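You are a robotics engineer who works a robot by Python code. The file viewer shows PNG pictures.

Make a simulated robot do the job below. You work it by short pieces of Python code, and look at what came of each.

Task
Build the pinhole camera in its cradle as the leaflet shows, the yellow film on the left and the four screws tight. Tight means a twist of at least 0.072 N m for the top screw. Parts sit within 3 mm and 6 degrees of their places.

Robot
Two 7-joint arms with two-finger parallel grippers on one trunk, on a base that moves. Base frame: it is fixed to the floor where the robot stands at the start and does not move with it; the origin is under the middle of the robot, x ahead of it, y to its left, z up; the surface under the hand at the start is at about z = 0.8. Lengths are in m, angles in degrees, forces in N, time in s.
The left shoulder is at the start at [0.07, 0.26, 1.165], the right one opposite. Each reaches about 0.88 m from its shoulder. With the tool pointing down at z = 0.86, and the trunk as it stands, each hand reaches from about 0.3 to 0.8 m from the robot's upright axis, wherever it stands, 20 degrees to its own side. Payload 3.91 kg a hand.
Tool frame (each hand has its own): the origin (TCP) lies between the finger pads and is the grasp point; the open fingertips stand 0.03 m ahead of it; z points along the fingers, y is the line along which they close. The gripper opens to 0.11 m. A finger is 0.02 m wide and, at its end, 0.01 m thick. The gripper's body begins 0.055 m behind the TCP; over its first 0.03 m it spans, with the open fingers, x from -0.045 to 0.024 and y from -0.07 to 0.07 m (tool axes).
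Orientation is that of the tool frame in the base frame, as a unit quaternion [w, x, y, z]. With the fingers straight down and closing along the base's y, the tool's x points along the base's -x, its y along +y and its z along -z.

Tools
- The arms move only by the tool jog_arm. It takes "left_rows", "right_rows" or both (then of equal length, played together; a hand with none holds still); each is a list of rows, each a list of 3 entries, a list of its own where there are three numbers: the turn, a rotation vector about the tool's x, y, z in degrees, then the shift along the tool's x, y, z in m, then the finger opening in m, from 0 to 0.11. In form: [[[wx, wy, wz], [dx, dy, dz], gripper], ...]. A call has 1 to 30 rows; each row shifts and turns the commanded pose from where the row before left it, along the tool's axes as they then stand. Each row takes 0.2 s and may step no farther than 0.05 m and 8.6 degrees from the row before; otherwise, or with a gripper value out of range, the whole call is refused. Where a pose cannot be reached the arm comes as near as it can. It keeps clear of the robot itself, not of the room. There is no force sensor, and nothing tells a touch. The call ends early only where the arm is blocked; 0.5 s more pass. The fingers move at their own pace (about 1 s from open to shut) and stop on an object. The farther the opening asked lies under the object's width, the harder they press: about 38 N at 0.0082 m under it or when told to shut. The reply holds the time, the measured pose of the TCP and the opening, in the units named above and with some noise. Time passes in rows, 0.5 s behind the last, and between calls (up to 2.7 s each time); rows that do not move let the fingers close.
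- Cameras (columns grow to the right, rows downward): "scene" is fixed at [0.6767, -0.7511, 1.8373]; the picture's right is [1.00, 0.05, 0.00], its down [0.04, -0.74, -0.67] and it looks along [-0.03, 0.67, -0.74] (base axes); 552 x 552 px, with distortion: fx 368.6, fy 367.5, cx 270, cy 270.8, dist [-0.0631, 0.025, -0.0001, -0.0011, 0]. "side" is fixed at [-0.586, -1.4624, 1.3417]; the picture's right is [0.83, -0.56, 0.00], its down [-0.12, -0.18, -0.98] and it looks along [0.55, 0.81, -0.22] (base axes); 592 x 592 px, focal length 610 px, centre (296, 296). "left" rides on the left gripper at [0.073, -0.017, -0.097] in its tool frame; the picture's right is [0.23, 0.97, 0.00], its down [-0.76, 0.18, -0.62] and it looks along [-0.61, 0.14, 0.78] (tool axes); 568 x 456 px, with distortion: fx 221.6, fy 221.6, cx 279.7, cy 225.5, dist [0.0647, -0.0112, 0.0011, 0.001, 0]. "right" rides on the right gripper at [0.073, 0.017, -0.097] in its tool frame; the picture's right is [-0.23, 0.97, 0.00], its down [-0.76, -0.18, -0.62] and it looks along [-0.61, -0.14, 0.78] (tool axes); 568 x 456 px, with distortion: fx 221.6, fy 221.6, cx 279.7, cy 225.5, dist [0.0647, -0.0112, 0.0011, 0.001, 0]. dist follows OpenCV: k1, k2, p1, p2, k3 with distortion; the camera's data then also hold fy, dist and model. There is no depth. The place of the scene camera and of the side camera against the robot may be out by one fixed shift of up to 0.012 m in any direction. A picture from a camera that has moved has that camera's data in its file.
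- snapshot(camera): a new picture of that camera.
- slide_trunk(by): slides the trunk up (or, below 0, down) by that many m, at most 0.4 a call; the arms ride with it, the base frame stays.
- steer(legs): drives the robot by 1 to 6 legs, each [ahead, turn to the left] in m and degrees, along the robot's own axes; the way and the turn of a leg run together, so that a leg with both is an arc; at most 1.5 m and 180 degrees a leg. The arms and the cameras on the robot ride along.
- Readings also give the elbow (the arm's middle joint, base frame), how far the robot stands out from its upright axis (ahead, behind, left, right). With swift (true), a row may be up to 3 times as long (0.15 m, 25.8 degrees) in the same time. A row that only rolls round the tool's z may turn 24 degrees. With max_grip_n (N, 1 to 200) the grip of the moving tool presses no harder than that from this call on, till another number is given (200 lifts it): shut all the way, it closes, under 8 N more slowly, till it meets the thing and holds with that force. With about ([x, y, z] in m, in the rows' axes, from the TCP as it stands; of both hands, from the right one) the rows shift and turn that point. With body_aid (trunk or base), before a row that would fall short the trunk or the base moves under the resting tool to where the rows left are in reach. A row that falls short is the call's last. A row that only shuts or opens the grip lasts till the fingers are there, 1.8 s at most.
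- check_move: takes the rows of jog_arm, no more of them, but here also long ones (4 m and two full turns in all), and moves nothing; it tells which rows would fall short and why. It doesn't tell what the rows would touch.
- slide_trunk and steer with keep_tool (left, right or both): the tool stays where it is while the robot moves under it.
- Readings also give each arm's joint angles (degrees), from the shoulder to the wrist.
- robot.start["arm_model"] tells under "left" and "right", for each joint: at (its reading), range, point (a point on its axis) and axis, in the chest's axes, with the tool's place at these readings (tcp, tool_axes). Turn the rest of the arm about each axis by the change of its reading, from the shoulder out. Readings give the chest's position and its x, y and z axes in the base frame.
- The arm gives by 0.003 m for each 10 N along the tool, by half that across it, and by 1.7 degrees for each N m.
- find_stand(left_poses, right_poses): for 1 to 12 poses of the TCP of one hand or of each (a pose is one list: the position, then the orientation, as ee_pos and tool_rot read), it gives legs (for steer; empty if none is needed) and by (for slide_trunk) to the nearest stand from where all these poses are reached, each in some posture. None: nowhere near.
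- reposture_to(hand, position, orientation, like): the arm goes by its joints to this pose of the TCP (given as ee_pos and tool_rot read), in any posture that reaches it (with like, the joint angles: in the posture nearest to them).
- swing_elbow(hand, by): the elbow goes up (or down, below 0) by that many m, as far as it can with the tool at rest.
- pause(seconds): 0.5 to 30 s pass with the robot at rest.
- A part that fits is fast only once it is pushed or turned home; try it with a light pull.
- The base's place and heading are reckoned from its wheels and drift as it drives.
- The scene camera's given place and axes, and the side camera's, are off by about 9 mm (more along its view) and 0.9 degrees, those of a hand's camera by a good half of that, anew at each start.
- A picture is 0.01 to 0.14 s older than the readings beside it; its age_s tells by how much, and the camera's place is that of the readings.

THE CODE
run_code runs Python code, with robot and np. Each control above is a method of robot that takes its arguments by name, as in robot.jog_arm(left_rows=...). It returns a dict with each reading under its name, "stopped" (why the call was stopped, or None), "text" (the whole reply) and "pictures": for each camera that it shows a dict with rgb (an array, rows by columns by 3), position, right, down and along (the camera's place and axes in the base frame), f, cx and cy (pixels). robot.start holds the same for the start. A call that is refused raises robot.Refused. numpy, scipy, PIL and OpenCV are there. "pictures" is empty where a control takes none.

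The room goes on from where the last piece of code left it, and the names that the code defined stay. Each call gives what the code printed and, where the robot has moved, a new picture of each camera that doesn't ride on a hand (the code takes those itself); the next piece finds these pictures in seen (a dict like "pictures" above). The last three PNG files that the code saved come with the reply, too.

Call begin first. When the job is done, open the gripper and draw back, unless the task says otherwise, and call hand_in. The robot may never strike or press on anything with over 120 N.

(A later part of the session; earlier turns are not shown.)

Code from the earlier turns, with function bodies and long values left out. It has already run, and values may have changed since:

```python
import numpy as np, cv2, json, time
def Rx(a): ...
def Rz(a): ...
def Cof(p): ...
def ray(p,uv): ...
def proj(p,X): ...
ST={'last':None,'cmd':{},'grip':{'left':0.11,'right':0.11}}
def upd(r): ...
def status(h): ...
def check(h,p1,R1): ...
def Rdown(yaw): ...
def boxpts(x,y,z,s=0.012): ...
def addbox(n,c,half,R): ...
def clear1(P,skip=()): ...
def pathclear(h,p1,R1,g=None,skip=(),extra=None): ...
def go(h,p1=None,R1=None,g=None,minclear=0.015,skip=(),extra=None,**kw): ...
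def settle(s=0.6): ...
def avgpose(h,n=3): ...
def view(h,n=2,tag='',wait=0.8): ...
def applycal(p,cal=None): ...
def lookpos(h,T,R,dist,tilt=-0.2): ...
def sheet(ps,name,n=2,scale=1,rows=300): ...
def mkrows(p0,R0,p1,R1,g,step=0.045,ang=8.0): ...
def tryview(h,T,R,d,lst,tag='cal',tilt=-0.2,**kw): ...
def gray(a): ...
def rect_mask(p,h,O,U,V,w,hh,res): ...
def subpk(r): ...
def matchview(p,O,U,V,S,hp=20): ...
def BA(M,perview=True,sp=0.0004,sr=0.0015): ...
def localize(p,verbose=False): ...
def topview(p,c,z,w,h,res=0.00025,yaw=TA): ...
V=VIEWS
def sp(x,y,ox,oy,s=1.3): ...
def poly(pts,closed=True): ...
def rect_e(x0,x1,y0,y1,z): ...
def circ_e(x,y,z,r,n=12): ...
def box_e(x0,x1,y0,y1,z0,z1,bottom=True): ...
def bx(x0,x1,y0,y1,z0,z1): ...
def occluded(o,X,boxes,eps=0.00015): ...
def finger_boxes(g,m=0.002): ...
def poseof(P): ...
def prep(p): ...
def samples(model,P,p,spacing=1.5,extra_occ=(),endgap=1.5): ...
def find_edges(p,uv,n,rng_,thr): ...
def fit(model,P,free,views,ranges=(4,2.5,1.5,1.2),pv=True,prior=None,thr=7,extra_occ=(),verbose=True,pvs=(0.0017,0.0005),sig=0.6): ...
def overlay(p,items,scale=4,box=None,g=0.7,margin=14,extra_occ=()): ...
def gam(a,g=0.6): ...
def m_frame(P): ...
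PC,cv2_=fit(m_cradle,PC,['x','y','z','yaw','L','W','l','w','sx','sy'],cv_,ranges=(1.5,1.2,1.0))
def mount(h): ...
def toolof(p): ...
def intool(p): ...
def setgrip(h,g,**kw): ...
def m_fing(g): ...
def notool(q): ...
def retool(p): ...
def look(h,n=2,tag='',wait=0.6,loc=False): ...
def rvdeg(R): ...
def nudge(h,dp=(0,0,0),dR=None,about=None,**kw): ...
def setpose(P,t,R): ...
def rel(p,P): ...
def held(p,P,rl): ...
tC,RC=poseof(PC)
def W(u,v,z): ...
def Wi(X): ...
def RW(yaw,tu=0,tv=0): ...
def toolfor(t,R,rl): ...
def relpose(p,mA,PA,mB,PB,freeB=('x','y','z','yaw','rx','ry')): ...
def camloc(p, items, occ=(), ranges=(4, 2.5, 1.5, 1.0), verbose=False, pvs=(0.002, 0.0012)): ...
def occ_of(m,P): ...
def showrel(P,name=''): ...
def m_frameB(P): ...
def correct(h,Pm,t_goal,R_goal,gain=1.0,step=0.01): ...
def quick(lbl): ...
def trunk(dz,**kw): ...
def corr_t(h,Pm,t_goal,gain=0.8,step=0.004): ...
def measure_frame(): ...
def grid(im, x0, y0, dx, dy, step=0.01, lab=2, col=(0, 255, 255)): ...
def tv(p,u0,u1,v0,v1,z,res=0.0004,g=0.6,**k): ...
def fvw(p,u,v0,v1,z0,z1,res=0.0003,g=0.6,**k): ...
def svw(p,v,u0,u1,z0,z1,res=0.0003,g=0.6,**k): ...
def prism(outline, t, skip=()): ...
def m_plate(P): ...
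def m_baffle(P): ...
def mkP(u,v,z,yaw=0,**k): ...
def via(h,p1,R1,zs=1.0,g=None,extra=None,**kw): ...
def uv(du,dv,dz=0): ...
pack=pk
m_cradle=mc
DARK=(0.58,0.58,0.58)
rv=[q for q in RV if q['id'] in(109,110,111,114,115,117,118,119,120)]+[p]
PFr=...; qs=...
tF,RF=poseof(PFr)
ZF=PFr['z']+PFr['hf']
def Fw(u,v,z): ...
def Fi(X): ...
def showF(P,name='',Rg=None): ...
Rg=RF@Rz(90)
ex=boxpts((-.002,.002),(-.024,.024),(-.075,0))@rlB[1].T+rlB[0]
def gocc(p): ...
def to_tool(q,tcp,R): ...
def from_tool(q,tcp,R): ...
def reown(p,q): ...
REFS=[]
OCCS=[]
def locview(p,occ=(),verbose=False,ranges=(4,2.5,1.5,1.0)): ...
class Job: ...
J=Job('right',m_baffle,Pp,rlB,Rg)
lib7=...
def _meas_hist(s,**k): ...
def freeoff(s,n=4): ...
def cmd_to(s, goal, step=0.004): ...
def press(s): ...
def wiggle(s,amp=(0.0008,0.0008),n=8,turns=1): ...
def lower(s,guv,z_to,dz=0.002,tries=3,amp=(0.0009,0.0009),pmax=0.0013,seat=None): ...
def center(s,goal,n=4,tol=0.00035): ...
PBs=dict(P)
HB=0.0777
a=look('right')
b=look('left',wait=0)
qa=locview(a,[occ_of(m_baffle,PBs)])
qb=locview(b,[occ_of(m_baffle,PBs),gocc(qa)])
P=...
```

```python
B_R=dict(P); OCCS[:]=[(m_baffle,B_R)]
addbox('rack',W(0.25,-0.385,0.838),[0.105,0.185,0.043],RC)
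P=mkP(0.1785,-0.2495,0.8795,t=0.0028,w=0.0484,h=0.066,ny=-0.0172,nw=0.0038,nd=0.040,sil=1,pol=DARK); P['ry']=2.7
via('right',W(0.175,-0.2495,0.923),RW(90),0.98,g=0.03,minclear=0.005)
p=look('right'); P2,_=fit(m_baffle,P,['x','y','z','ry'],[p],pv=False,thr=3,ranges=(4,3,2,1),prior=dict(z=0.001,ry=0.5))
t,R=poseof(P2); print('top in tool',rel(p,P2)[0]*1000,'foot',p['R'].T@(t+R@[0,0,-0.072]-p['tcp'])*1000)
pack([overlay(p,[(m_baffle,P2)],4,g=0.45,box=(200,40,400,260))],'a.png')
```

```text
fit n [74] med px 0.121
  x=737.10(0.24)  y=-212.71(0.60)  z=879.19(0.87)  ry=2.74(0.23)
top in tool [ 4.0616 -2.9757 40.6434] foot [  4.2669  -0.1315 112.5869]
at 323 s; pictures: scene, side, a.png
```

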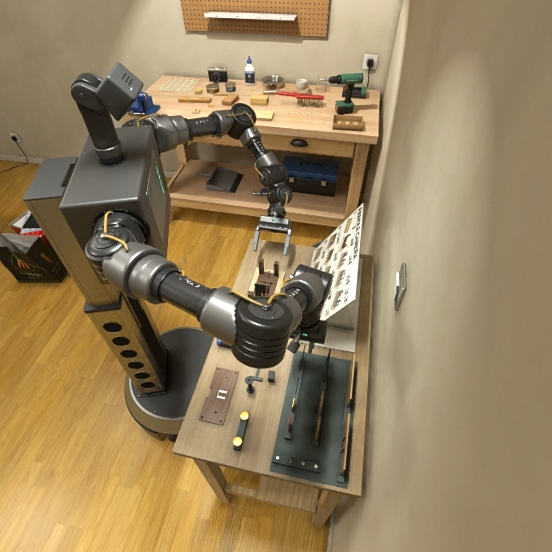

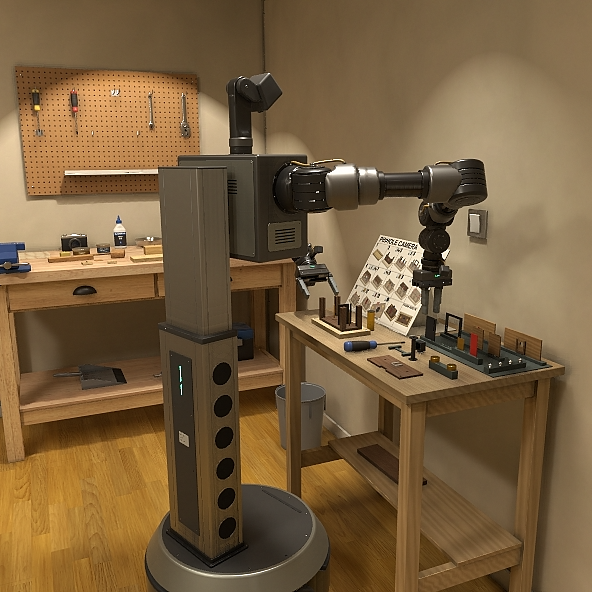

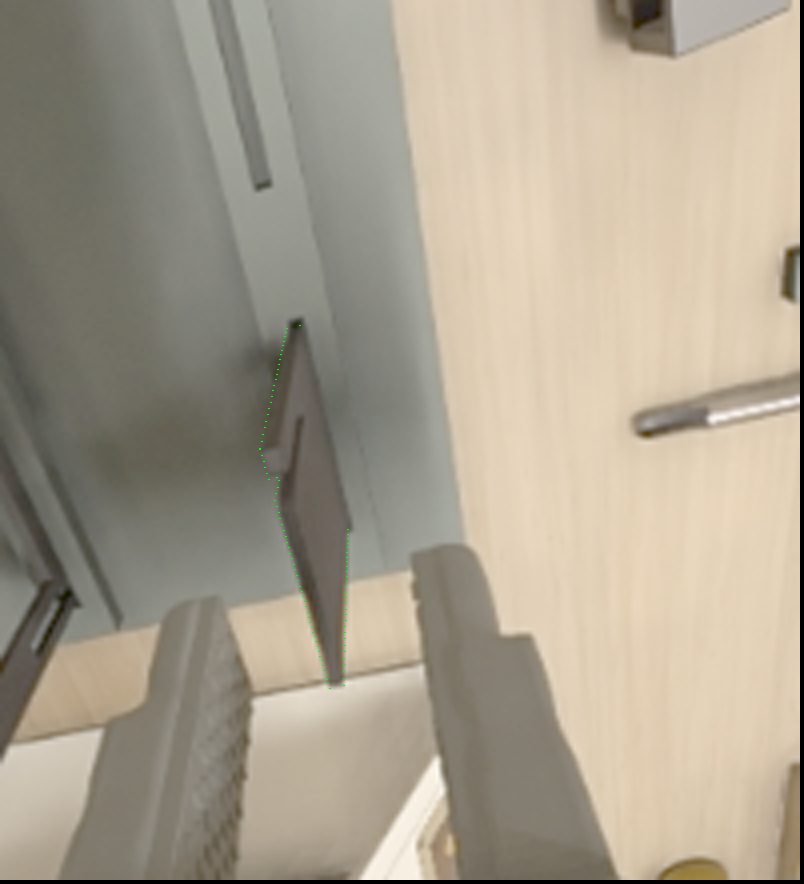

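```python
def grab(h,p,dtool,pre=0.012,force=30,lift=(0.02,0.07)):
    nudge(h,p['R']@np.array([dtool[0],dtool[1],0]),step=0.01); nudge(h,(0,0,-dtool[2]),step=0.01)
    if pre: setgrip(h,pre)
    o=setgrip(h,0.0,max_grip_n=force); a=look(h)
    nudge(h,(0,0,lift[0]),step=0.005)
    if lift[1]: nudge(h,(0,0,lift[1]),step=0.03)
    b=look(h); print('opening',o,b['open']); return a,b
a,p2=grab('right',p,(0.004,0.0003,0.029))
rlB=(np.array([0.0,-0.0004,0.011]),RW(90).T@RC)
Pp=dict(P2,h=HB,bot=1)
tt,Rt=toolfor(Fw(0,PFr['by'],ZF+HB+0.018),Rg,rlB)
go('right',W(0.1,-0.24,1.01),quiet=True,extra=ex)
go('right',[tt[0],tt[1],1.01],Rt,quiet=True,extra=ex)
go('right',tt,Rt,skip=('frame',),extra=ex,step=0.02)
J=Job('right',m_baffle,Pp,rlB,Rg); J.pt=np.array([0,0,-HB]); J.meas()
J.observe(['x','y','z','yaw','rx','ry'],extra=[p2],prior=dict(x=0.001,y=0.0005,z=0.0015,yaw=0.3,rx=0.5,ry=0.3))
```

```text
opening 0.0021 0.0021
right t 335.3 pos [0.6143 0.1004 0.925 ] err mm [ 0.6  2.1 -1.3] rot err [-0.02 -0.23  0.11] open 0.0021 J [95.6, -2.1, -115.5, 104.2, -63.8, -0.7, 35.4] stop None
 pt [ -0.8   33.68 835.34] rot [-0.01 -0.08  0.01] vis-cmd [-0.93  0.24 -2.23]
fit n [33, 217, 61] med px 0.092
  x=610.93(0.08)  y=99.22(0.11)  z=910.96(0.20)  yaw=79.72(0.20)  rx=-0.22(0.12)  ry=-0.02(0.10)
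refit pt [ -2.6   33.47 833.26] rot [ 0.02 -0.22  0.04] in tool [-1.99 -0.16 13.07]
at 336 s; pictures: scene, side, a.png
```

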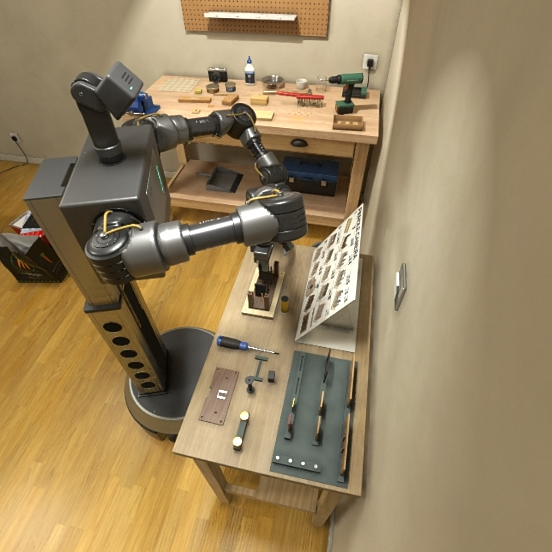

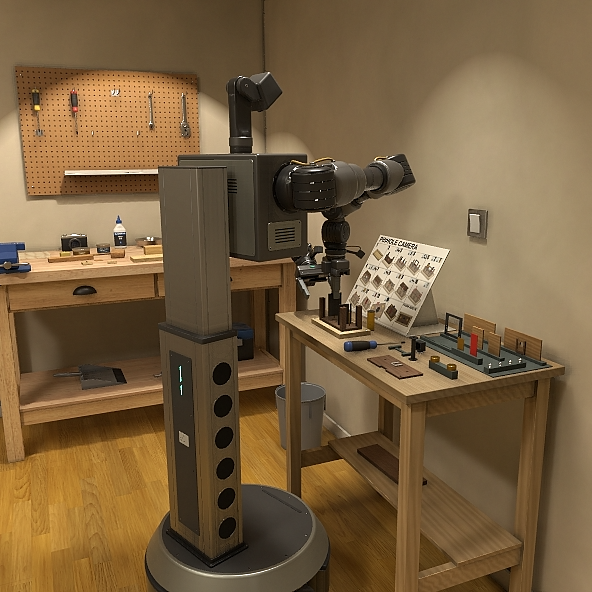

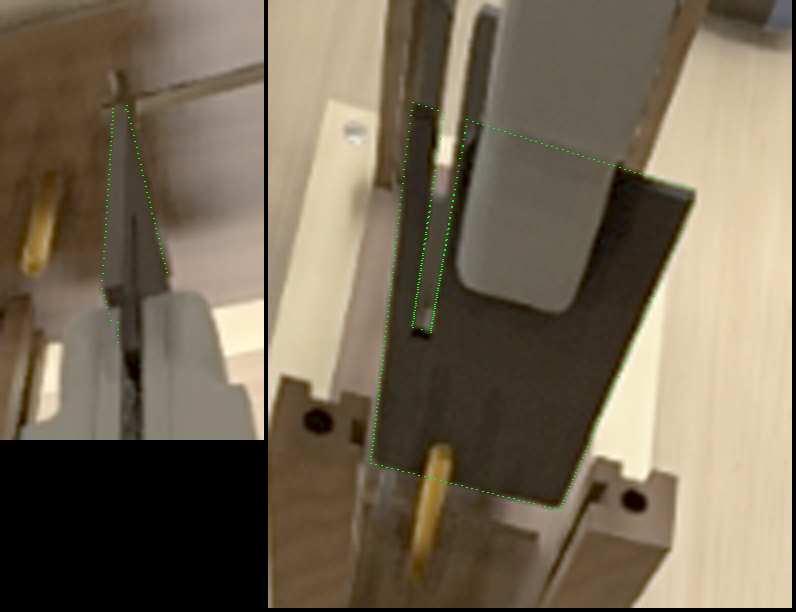

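```python
goal=np.array([0,PFr['by'],ZF+0.003])
center(J,goal,5)
res_=lower(J,goal[:2],ZF-0.013,seat=ZF-0.009); print(res_)
J.observe(scale=5)
```

```text
pt [  0.32  33.45 822.52] rot [-0.   -0.24  0.02] vis-cmd [-0.64  0.26 -2.28]
 pt [  0.32  33.47 822.52] rot [ 0.   -0.24  0.02] vis-cmd [-0.32  0.26 -2.33]
  z cmd 820.5 pt [  0.22  33.64 819.87] rot [-0.02 -0.23  0.04] press -0.65
  z cmd 817.9 pt [ -0.57  33.57 816.6 ] rot [-0.   -0.25  0.02] press -1.27
  z cmd 814.6 pt [ -0.54  33.73 813.34] rot [ 0.01 -0.23  0.  ] press -1.26
  z cmd 811.3 pt [ -0.41  33.91 810.1 ] rot [ 0.01 -0.24 -0.01] press -1.24
  z cmd 808.1 pt [ -0.26  34.01 809.89] rot [-0.13 -0.01 -0.05] press 1.78
seated
at 343 s; pictures: scene, side, a.png
```

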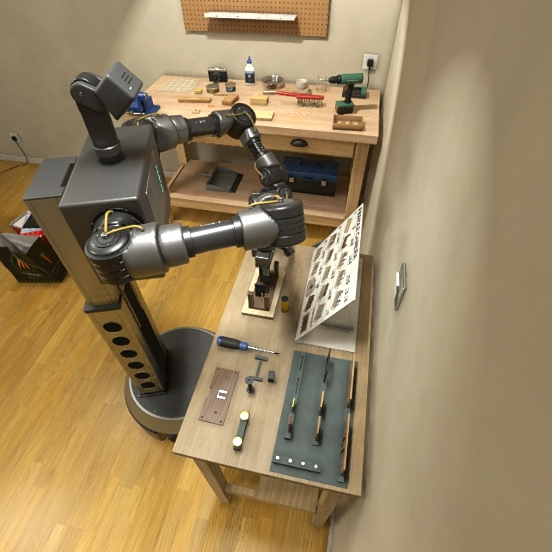

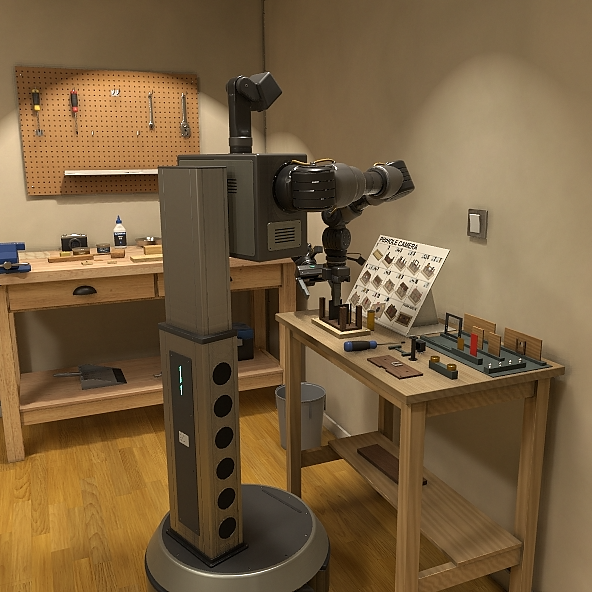

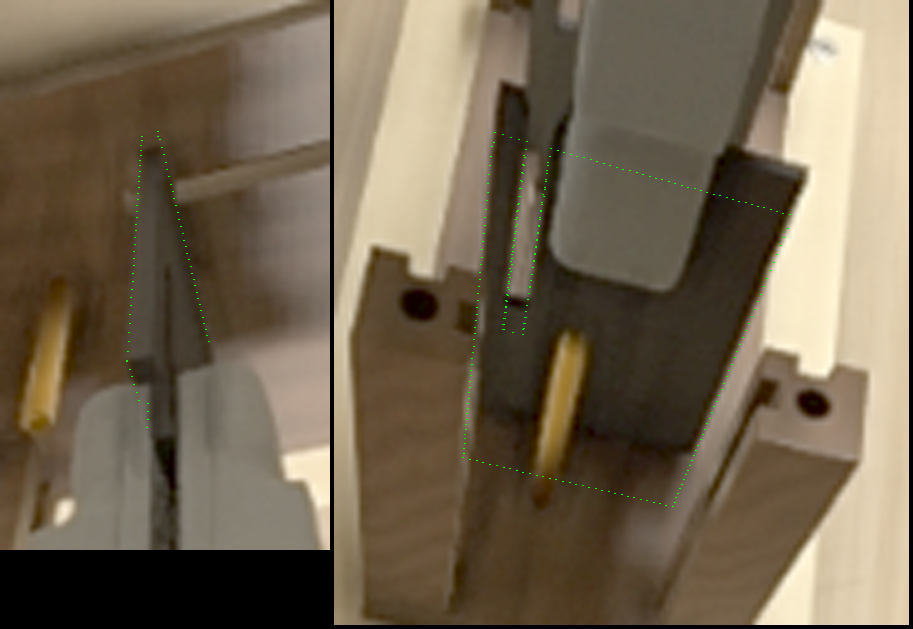

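```python
b=V[J.qb['id']]; status('left')
print((b['position']-J.qb['position'])*1000, (qb['position']-b['position'])*1000, rvdeg(Cof(b)@Cof(J.qb).T))
pack([overlay(x,[(m_frame,PFr),(m_baffle,J.Pm)],3,g=0.6,box=(170,0,400,260)) for x in(b,J.qb)],'a.png')
```

```text
left t 343.3 pos [0.6272 0.2084 0.9052] err mm [ 1.1 -0.2  0.3] rot err [ 0.19 -0.24 -0.07] open 0.0998 J [82.0, 33.7, -122.1, 95.0, -15.3, 32.2, -131.9] stop None
[-0.6802 -1.5117 -6.7288] [ 1.0511  1.7003 -1.6477] [0.1654 0.0061 0.033 ]
at 343 s; pictures: a.png
```

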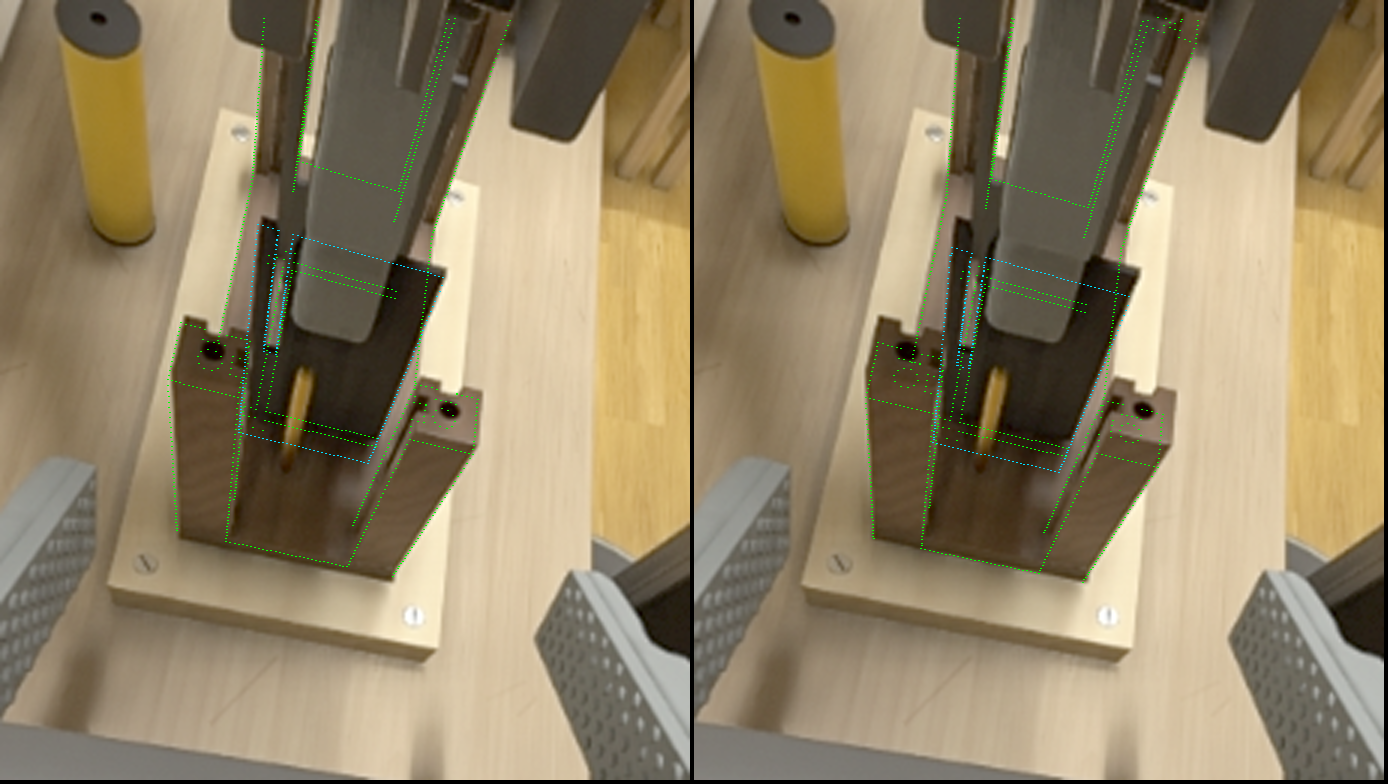

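```python
lib8=r'''
def gradim(p):
    if 'gx' not in p:
        I=cv2.GaussianBlur(np.sqrt(p['rgb'].astype(np.float32))*16,(0,0),0.6)
        p['gx']=cv2.Sobel(I,cv2.CV_32F,1,0,ksize=3)/8; p['gy']=cv2.Sobel(I,cv2.CV_32F,0,1,ksize=3)/8
    return p['gx'],p['gy']
def edgepts(p,items,occ):
    U=[];N=[];Xs=[]
    for i,(m,P) in enumerate(items):
        oc=list(occ)+[occ_of(*it) for j,it in enumerate(items) if j!=i]
        E,_=m(P); t,R=poseof(P); ei,ts=samples(m,P,p,spacing=2.0,extra_occ=oc)
        if len(ei)==0: continue
        A=np.array([e[0] for e in E])@R.T+t; B=np.array([e[1] for e in E])@R.T+t
        X=A[ei]+(B-A)[ei]*ts[:,None]; uv_=proj(p,X); d=proj(p,X+(B-A)[ei]*1e-3)-uv_; d/=np.linalg.norm(d,axis=1)[:,None]+1e-12
        U.append(uv_); N.append(np.c_[-d[:,1],d[:,0]]); Xs.append(X)
    return np.vstack(U),np.vstack(N),np.vstack(Xs)
def escore(p,U,N,cap=8):
    gx,gy=gradim(p); a=U[:,0].astype(np.float32)[None]; b=U[:,1].astype(np.float32)[None]
    X=cv2.remap(gx,a,b,cv2.INTER_LINEAR)[0]; Y=cv2.remap(gy,a,b,cv2.INTER_LINEAR)[0]
    gn=np.linalg.norm(X*N[:,:1]+Y*N[:,1:],axis=1); gt=np.linalg.norm(X*N[:,1:]-Y*N[:,:1],axis=1)
    return float(np.mean(np.tanh(np.maximum(gn-gt,0)/cap)))
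def coarse(p,items,occ,r=6):
    U,N,X=edgepts(p,items,occ); best=(-1,0,0)
    for dx in np.arange(-r,r+.1,1):
        for dy in np.arange(-r,r+.1,1):
            s=escore(p,U+[dx,dy],N)*(1-0.1*(dx*dx+dy*dy)/r**2)
            if s>best[0]: best=(s,dx,dy)
    Xc=X.mean(0); u0=proj(p,Xc); d=np.linalg.norm(Xc-p['position'])
    return (ray(p,u0+np.array(best[1:]))-ray(p,u0))*d     # apparent shift of the object in the world
def locview(p,occ=(),verbose=False,ranges=(2.5,1.8,1.3,1.0),refs=None):
    refs=REFS if refs is None else refs
    oc=list(occ)+[occ_of(m,P) for m,P in OCCS]; gradim(p)
    sh=coarse(p,refs,oc); q=dict(p); q['position']=p['position']-sh; retool(q)
    q=camloc(q,refs,oc,verbose=verbose,ranges=ranges,pvs=(0.002,0.002))
    U,N,X=edgepts(q,refs,oc); q['score']=escore(q,U,N); q['npts']=len(U)
    return q
'''
open('lib8.py','w').write(lib8); exec(lib8)
q=locview(b,[occ_of(m_baffle,J.Pm),gocc(J.q)]); print(q['score'],(q['position']-qb['position'])*1000)
U,N,X=edgepts(J.qb,REFS,[occ_of(m_baffle,J.Pm),gocc(J.q)]); print('bad score',escore(J.qb,U,N))
cmd_to(J,[0,0.0337,0.8103]); J.meas(); print(J.q['score'])
setgrip('right',0.014); settle(0.5)
nudge('right',(0,0,0.04),step=0.01)
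nudge('right',uv(0,-0.033,0))
B_L=dict(J.Pm,bot=0,h=0.066)
a=look('right'); b=look('left',wait=0)
qa=locview(a,[occ_of(m_baffle,B_L)]); qb=locview(b,[occ_of(m_baffle,B_L),gocc(qa)]); print(qa['score'],qb['score'])
B_L,_=fit(m_baffle,B_L,['x','y','z','ry'],[qa,qb],pv=False,extra_occ=[gocc(qa),occ_of(m_frame,PFr)],thr=3,ranges=(2,1.5,1)); showF(B_L,Rg=Rg)
B_R,_=fit(m_baffle,B_R,['x','y','z','ry'],[qa,qb],pv=False,extra_occ=[gocc(qa),occ_of(m_frame,PFr),occ_of(m_baffle,B_L)],thr=3,ranges=(2,1.5,1)); showF(B_R,Rg=Rg)
pack([overlay(x,[(m_baffle,B_L),(m_baffle,B_R)],5,g=0.5,margin=25) for x in(qa,qb)],'a.png')
```

```text
0.7483555531817285 [-0.5033 -0.2496  0.5274]
bad score 0.7829033327945997
 pt [  0.17  34.01 809.92] rot [-0.14  0.04 -0.01] vis-cmd [-0.23  0.59 -2.68]
0.9017391159489792
0.8682252429903303 0.865184828042271
fit n [44, 181] med px 0.104
  x=614.11(0.06)  y=98.94(0.09)  z=887.59(0.11)  ry=-0.12(0.35)
 F u,v,z mm [  0.28  33.74 887.59] rot [ 0.12  0.04 -0.01]
fit n [55, 191] med px 0.137
  x=601.45(0.05)  y=32.61(0.09)  z=886.01(0.22)  ry=-0.13(0.19)
 F u,v,z mm [ -0.29 -33.78 886.01] rot [ 0.13 -0.18  0.11]
at 349 s; pictures: scene, side, a.png
```

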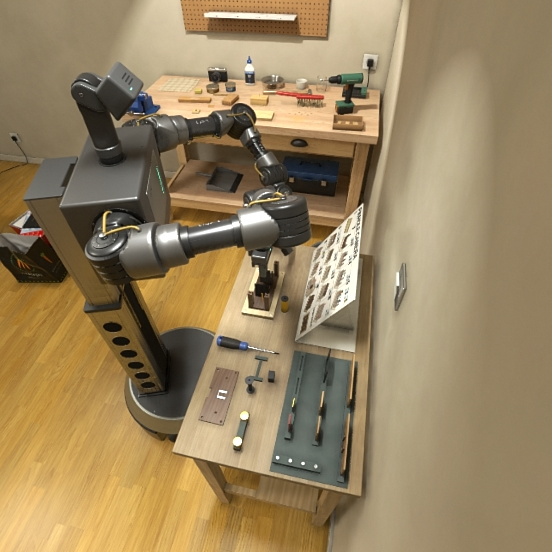

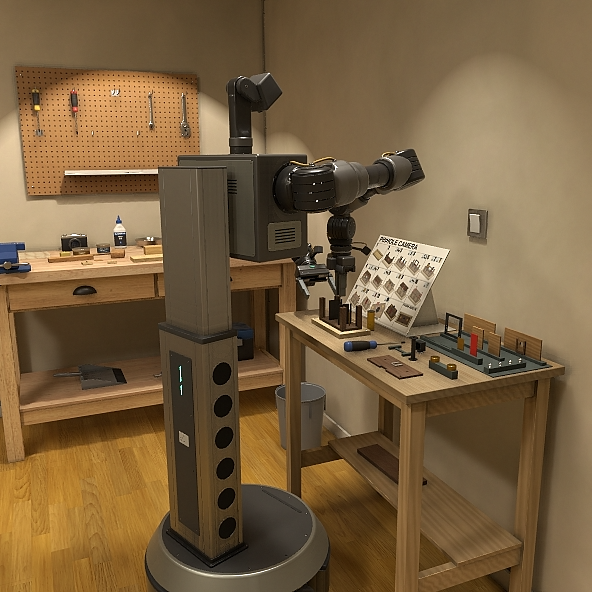

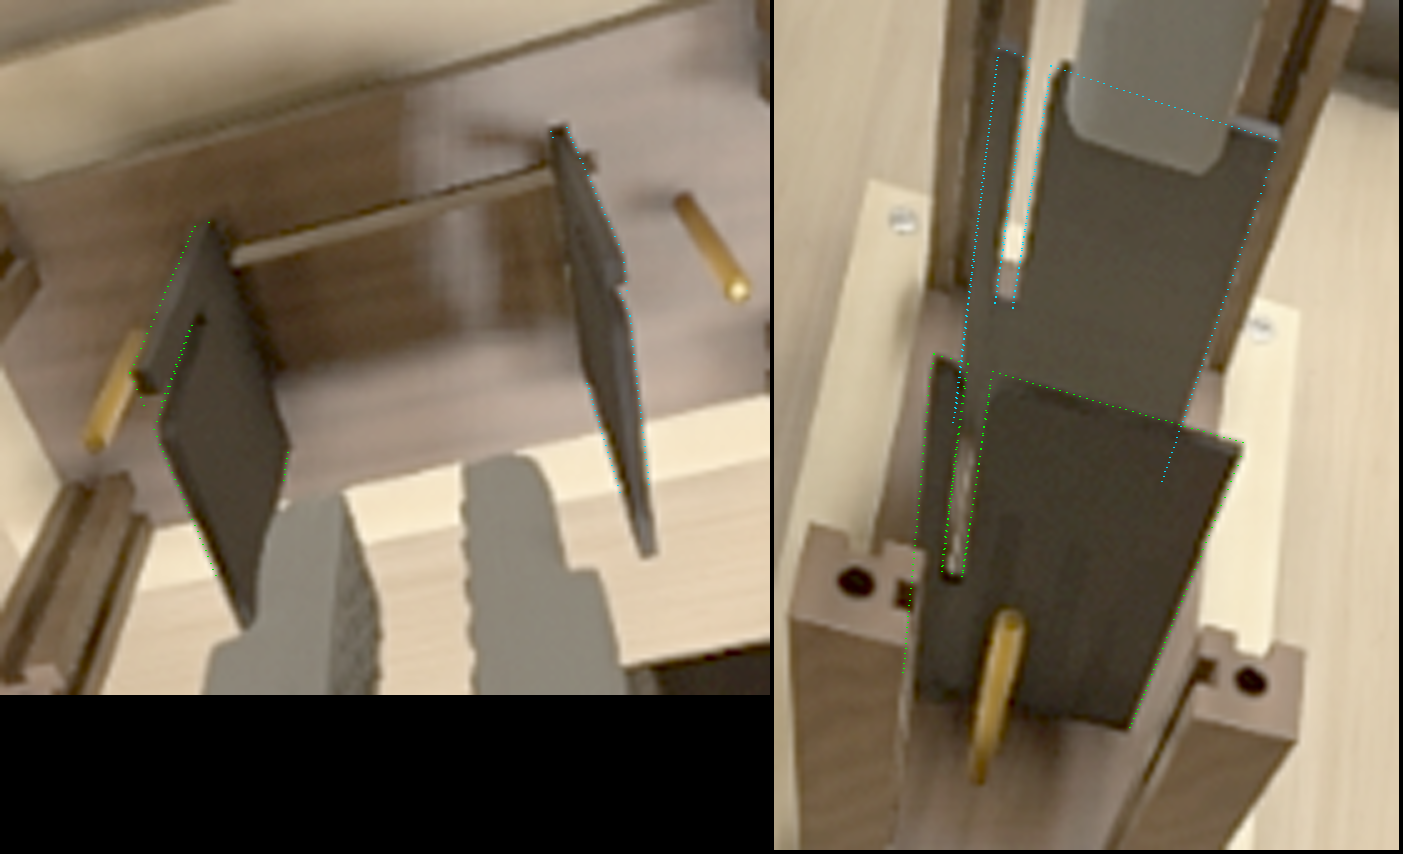

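```python
B_R['z']=0.8875
OCCS[:]=[(m_baffle,B_R),(m_baffle,B_L)]
def locview(p,occ=(),verbose=False,refs=None,fine=True):
    refs=REFS if refs is None else refs
    oc=list(occ)+[occ_of(m,P) for m,P in OCCS]; gradim(p); both=refs+[(m_cradle,PC)]
    sh=coarse(p,both,oc); q=dict(p); q['position']=p['position']-sh; retool(q)
    q=camloc(q,both,oc,verbose=verbose,ranges=(2.5,1.8,1.3),pvs=(0.002,0.002))
    if fine: q=camloc(q,refs,oc+[occ_of(m_cradle,PC)],verbose=verbose,ranges=(1.6,1.2,1.0),pvs=(0.0012,0.001))
    U,N,X=edgepts(q,refs,oc); q['score']=escore(q,U,N,20); q['npts']=len(U)
    return q
def m_mask(P):
    t,w,h,sy,sw,sd,wy,w0,w1=[P[k] for k in('t','w','h','sy','sw','sd','wy','w0','w1')]
    o=[(-w/2,-h),(-sy-sw/2,-h),(-sy-sw/2,-sd),(-sy+sw/2,-sd),(-sy+sw/2,-h),(sy-sw/2,-h),(sy-sw/2,-sd),(sy+sw/2,-sd),(sy+sw/2,-h),(w/2,-h),(w/2,0),(-w/2,0)]
    E=prism(o,t,() if P.get('bot',0) else (0,4,8))+prism([(-wy,-w1),(wy,-w1),(wy,-w0),(-wy,-w0)],t)
    B=[bx(-t/2,t/2,-w/2,w/2,-w0,0),bx(-t/2,t/2,-sy+sw/2,sy-sw/2,-h,-w1)]
    for s in(1,-1): B+=[bx(-t/2,t/2,s*wy,s*w/2,-sd,0),bx(-t/2,t/2,s*wy,s*(sy-sw/2),-h,0),bx(-t/2,t/2,s*(sy+sw/2),s*w/2,-h,0)]
    return E,B
pack([fvw(V[i],u_,-0.32,-0.2,0.795,0.9,0.00035,0.5) for u_ in(0.2495,0.2535) for i in(121,114,113,109)],'a.png')
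```

```text
at 349 s; pictures: a.png
```

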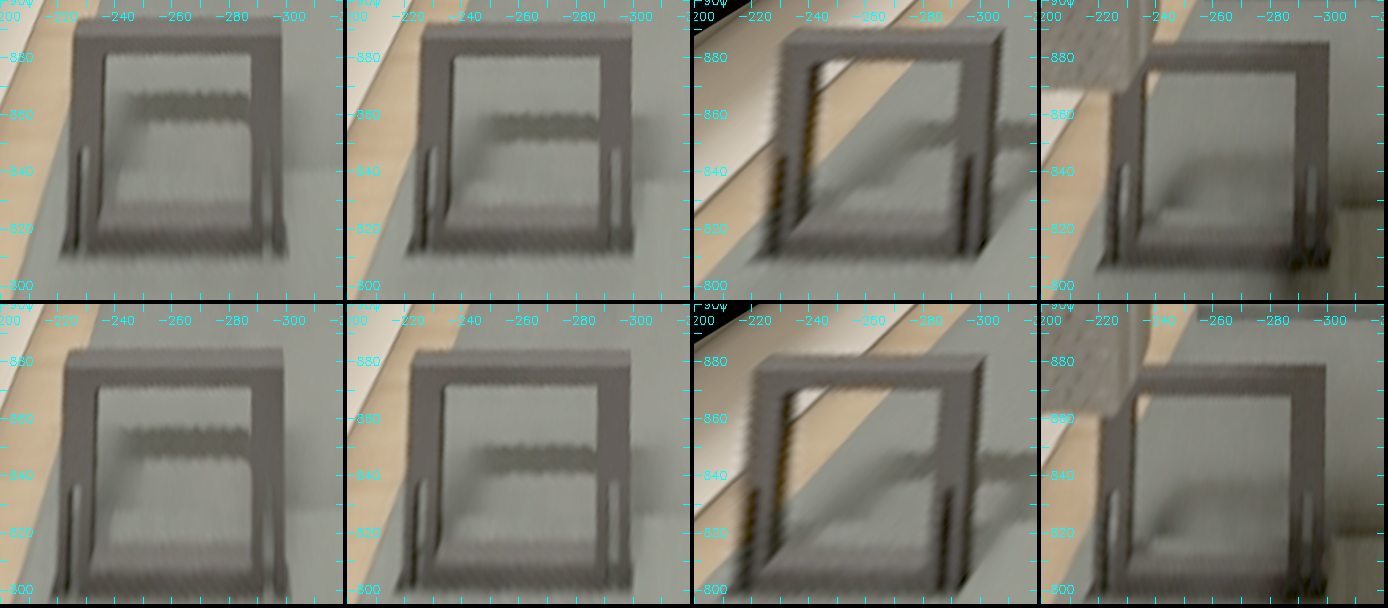

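```python
P=mkP(0.2535,-0.261,0.8795,t=0.0028,w=0.0775,h=0.068,sy=0.0334,sw=0.0038,sd=0.040,wy=0.027,w0=0.007,w1=0.059,sil=1,pol=DARK); P['ry']=2.7
nudge('right',(0,0,0.03))
via('right',W(0.2505,-0.261,0.923),RW(90),0.98,g=0.03,minclear=0.005)
p=look('right')
rv=[V[i] for i in(121,114,113,109,110,122)]+[p]
P,qs=fit(m_mask,P,['x','y','z'],rv,ranges=(4,3,2),thr=3,verbose=False,pvs=(0.002,0.001))
P,qs=fit(m_mask,P,['x','y','z','ry','w','sy','sd','wy','w0','w1'],rv,ranges=(3,2,1.5,1),thr=3,pvs=(0.002,0.001)); showrel(P); PM=P
q=retool(qs[-1]); t,R=poseof(P); print('top in tool',rel(q,P)[0]*1000,'foot',q['R'].T@(t+R@[0,0,-0.072]-q['tcp'])*1000)
pack([overlay(x,[(m_mask,P)],4,g=0.45) for x in(qs[0],qs[3],qs[-1])],'a.png')
```

```text
Traceback (most recent call last):
  File "code57", line 4, in <module>
    via('right',W(0.2505,-0.261,0.923),RW(90),0.98,g=0.03,minclear=0.005)
    ~~~^^^^^^^^^^^^^^^^^^^^^^^^^^^^^^^^^^^^^^^^^^^^^^^^^^^^^^^^^^^^^^^^^^
  File "code40", line 16, in via
    go(h,[p1[0],p1[1],max(zs,p1[2])],R1,g,quiet=True,extra=extra)
    ~~^^^^^^^^^^^^^^^^^^^^^^^^^^^^^^^^^^^^^^^^^^^^^^^^^^^^^^^^^^^
RuntimeError: clearance (-0.009339753687049063, 'leaflet') to [ 0.8078 -0.2347  0.98  ]
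at 351 s; pictures: scene, side
```

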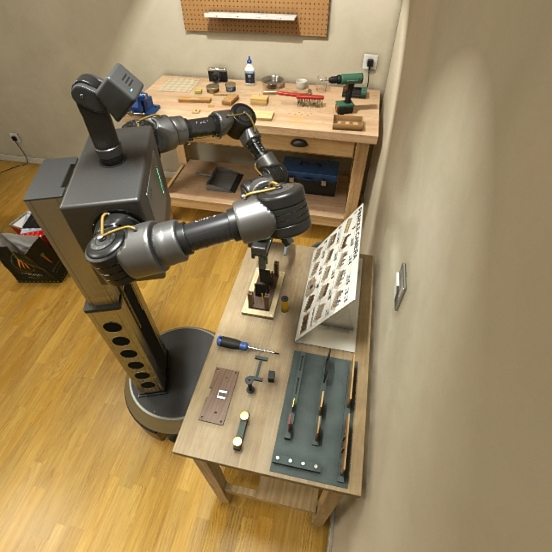

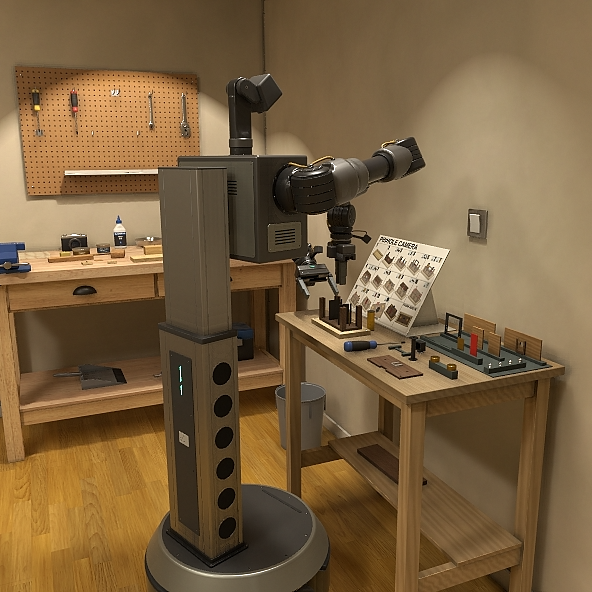

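```python
go('right',W(0.1,-0.27,0.99),RW(90),g=0.03,quiet=True)
via('right',W(0.2505,-0.261,0.923),RW(90),0.98,g=0.03,minclear=0.005)
p=look('right')
rv=[V[i] for i in(121,114,113,109,110,122)]+[p]
P,qs=fit(m_mask,P,['x','y','z'],rv,ranges=(4,3,2),thr=3,verbose=False,pvs=(0.002,0.001))
P,qs=fit(m_mask,P,['x','y','z','ry','w','sy','sd','wy','w0','w1'],rv,ranges=(3,2,1.5,1),thr=3,pvs=(0.002,0.001)); showrel(P); PM=P
q=retool(qs[-1]); t,R=poseof(P); print('top in tool',rel(q,P)[0]*1000,'foot',q['R'].T@(t+R@[0,0,-0.072]-q['tcp'])*1000)
pack([overlay(x,[(m_mask,P)],4,g=0.45) for x in(qs[0],qs[3],qs[-1])],'a.png')
```

```text
fit n [254, 241, 240, 199, 145, 236, 179] med px 0.08
  x=809.98(0.67)  y=-235.63(0.64)  z=880.79(1.20)  ry=2.53(0.11)  w=76.12(0.49)  sy=32.77(0.23)  sd=36.49(1.05)  wy=27.00(0.17)  w0=6.58(0.12)  w1=60.60(0.47)
 u,v,z mm [ 252.81 -261.5   880.79] rot [-0.    2.53  0.  ]
top in tool [ 1.6269 -0.5241 38.8989] foot [  1.7155   2.491  110.8357]
at 357 s; pictures: scene, side, a.png
```

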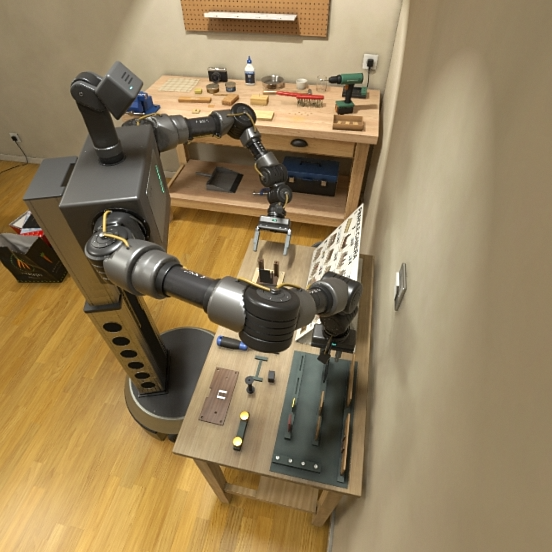

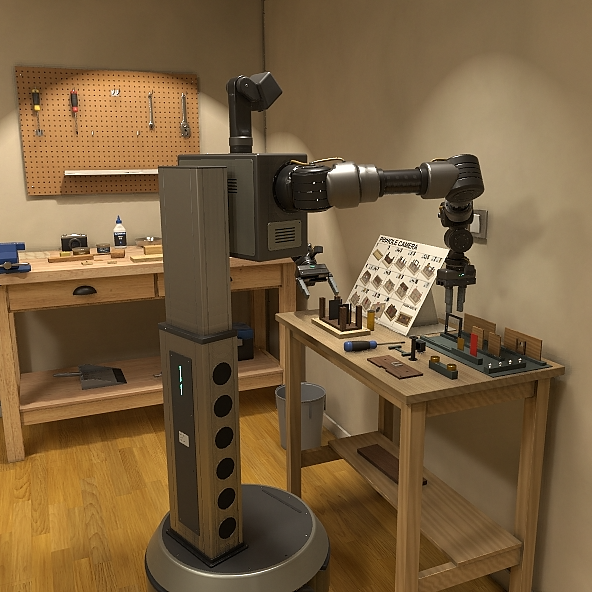

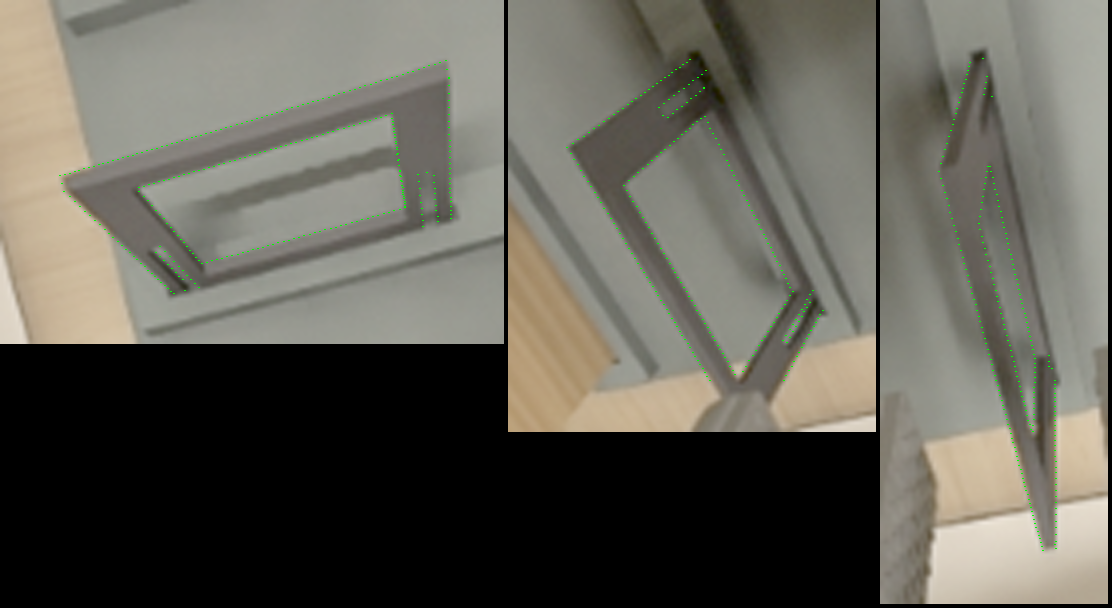

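```python
a,p2=grab('right',q,(0.0016,0.0027,0.026),lift=(0.02,0.08))
def obs_pose(phi,T,dist=0.26,el=-56,tilt=-0.2):
    R=RC@Rz(phi)@Rx(el)@Rdown(90); return lookpos('left',T,R,dist,tilt),R
for phi in(30,45,60,75):
    pos,R=obs_pose(phi,W(0.01,0,0.87),0.25); print(phi,Wi(pos),check('left',pos,R)[:150],pathclear('left',pos,R))
```

```text
opening 0.0017 0.0017
30 [-0.0643  0.1143  0.9328] every row is in reach (0.02948434390349801, 'frame')
45 [-0.0913  0.0911  0.9328] every row is in reach (0.028027087946453724, 'frame')
60 [-0.1115  0.0618  0.9328] every row is in reach (0.021726476644981393, 'frame')
75 [-0.1233  0.0283  0.9328] left hand would fall short: row 9, 10 (row 9: joint 7 at its end (1 is at the shoulder); short by 0.006 m and 3.0 degrees; another posture of the arm  (0.011700594034139028, 'frame')
at 365 s; pictures: scene, side
```

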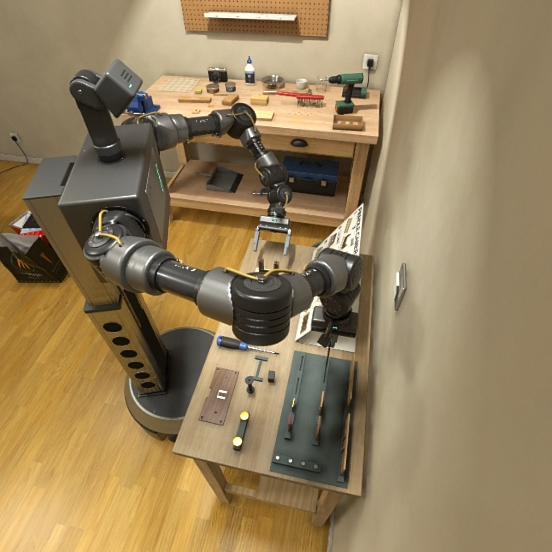

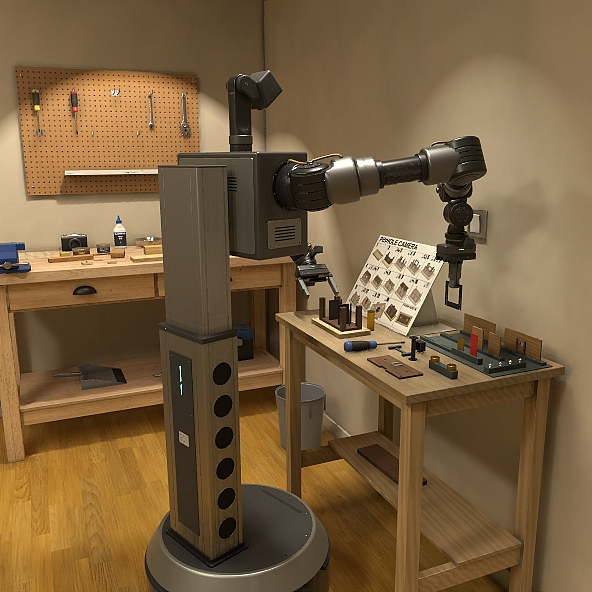

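```python
pos,R=obs_pose(55,W(0.01,0,0.885),0.255,el=-60); go('left',pos,R)
rlM=(np.array([0.0,-0.0002,0.013]),RW(90).T@RC)
Pp=dict(PM,h=HB,bot=1,sd=0.0375,w=0.077,sy=0.0334)
Rg=RF
ex=boxpts((-.002,.002),(-.039,.039),(-.078,0))@rlM[1].T+rlM[0]
tt,Rt=toolfor(Fw(PFr['mx'],0,0.8875+HB+0.014),Rg,rlM)
go('right',W(0.06,-0.27,1.01),quiet=True,extra=ex)
go('right',[tt[0],tt[1],1.01],Rt,quiet=True,extra=ex)
go('right',tt,Rt,skip=('frame',),extra=ex,step=0.02)
J=Job('right',m_mask,Pp,rlM,Rg); J.pt=np.array([0,0,-HB]); J.meas()
J.observe(name=None)
pack([overlay(x,[(m_mask,J.Pm),(m_frame,PFr)],3,g=0.6,box=(150,0,420,260)) for x in(J.q,J.qb)],'a.png',1700)
```

```text
left t 366.6 pos [0.5121 0.162  0.9407] err mm [ 1.2  0.1 -0.8] rot err [ 0.29 -0.03  0.01] open 0.0998 J [44.3, 44.8, -109.3, 140.4, 28.7, -46.3, -148.1] stop None
right t 372.1 pos [0.6239 0.0651 0.9934] err mm [-0.6  2.4  1.2] rot err [-0.07  0.09 -0.06] open 0.0017 J [102.1, 5.0, -110.4, 112.0, -67.7, 4.3, 126.3] stop None
 pt [ 16.28   1.04 900.27] rot [-0.1   0.06 -0.17] vis-cmd [-0.82  1.19 -1.23]
at 373 s; pictures: scene, side, a.png
```

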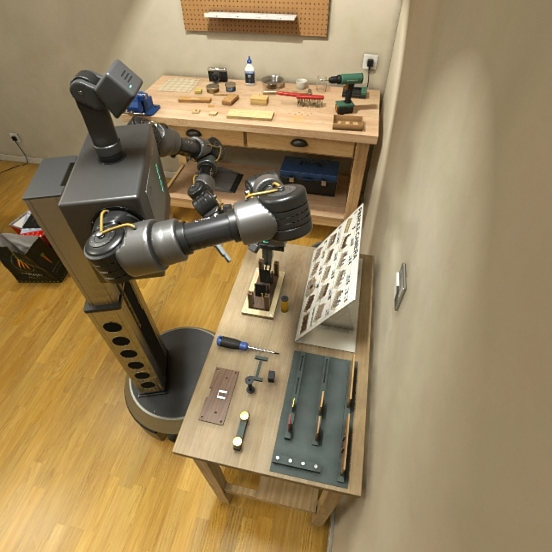

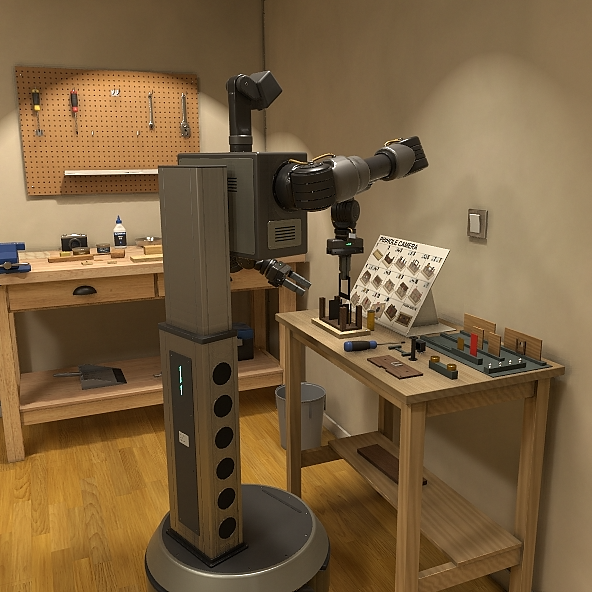

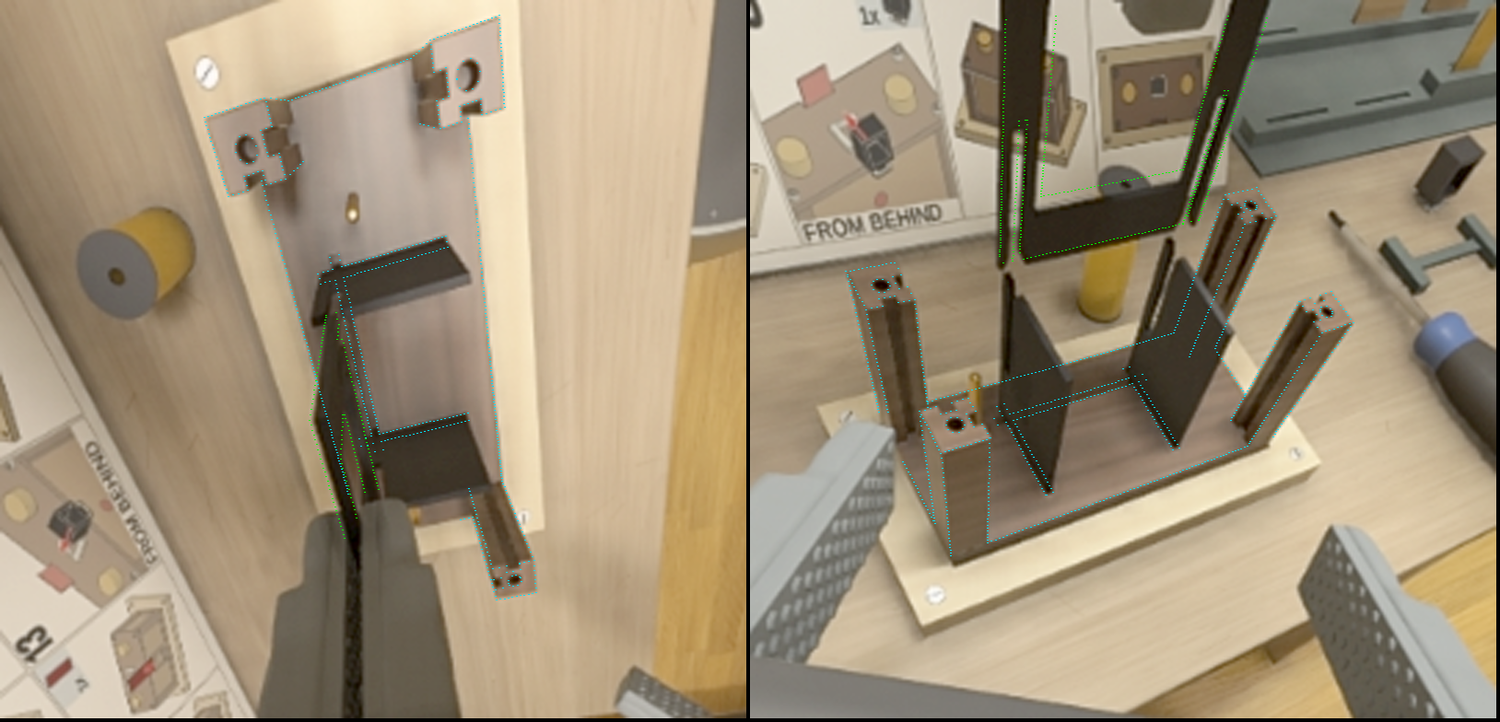

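```python
print(ST['last']['left_elbow'])
J.observe(['x','y','z','yaw','rx','ry','w1','sd'],extra=[p2],prior=dict(x=0.001,y=0.002,z=0.002,yaw=0.3,rx=0.5,ry=0.5),ranges=(4,3,2),name=None)
J.observe(['x','y','z','yaw','rx','ry','w1','sd','w','sy','sw','wy'],extra=[p2],prior=dict(x=0.001,y=0.001,z=0.001,yaw=0.3,rx=0.5,ry=0.5),ranges=(2,1.5,1),scale=5)
for B in(B_L,B_R):
    P,_=fit(m_baffle,B,['x','y','ry'],[J.q,J.qb],pv=False,extra_occ=[gocc(J.q),occ_of(m_frame,PFr),occ_of(m_mask,J.Pm)],thr=3,ranges=(2,1.5,1),verbose=False); showF(P,Rg=RF@Rz(90))
```

```text
[0.3675, 0.5814, 1.0637]
fit n [111, 397, 117] med px 0.238
  x=624.59(0.06)  y=65.46(0.10)  z=975.20(0.13)  yaw=-11.02(0.09)  rx=-0.54(0.11)  ry=-0.08(0.06)  w1=61.81(0.15)  sd=37.59(10.00)
refit pt [ 16.7    1.95 897.51] rot [-0.54 -0.08 -0.69] in tool [-1.52 -0.42 15.76]
fit n [113, 398, 119] med px 0.097
  x=624.31(0.08)  y=65.47(0.10)  z=975.40(0.14)  yaw=-10.55(0.13)  rx=-0.42(0.11)  ry=-0.17(0.06)  w1=61.83(0.16)  sd=37.63(10.00)  w=77.63(0.13)  sy=33.47(0.08)  sw=4.47(0.13)  wy=27.57(0.08)
refit pt [ 16.55   2.07 897.7 ] rot [-0.42 -0.17 -0.22] in tool [-1.47 -0.14 15.57]
 F u,v,z mm [  0.42  33.67 887.59] rot [-0.09  0.04 -0.01]
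 F u,v,z mm [ -0.15 -33.7  887.5 ] rot [-0.12 -0.18  0.11]
at 373 s; pictures: a.png
```

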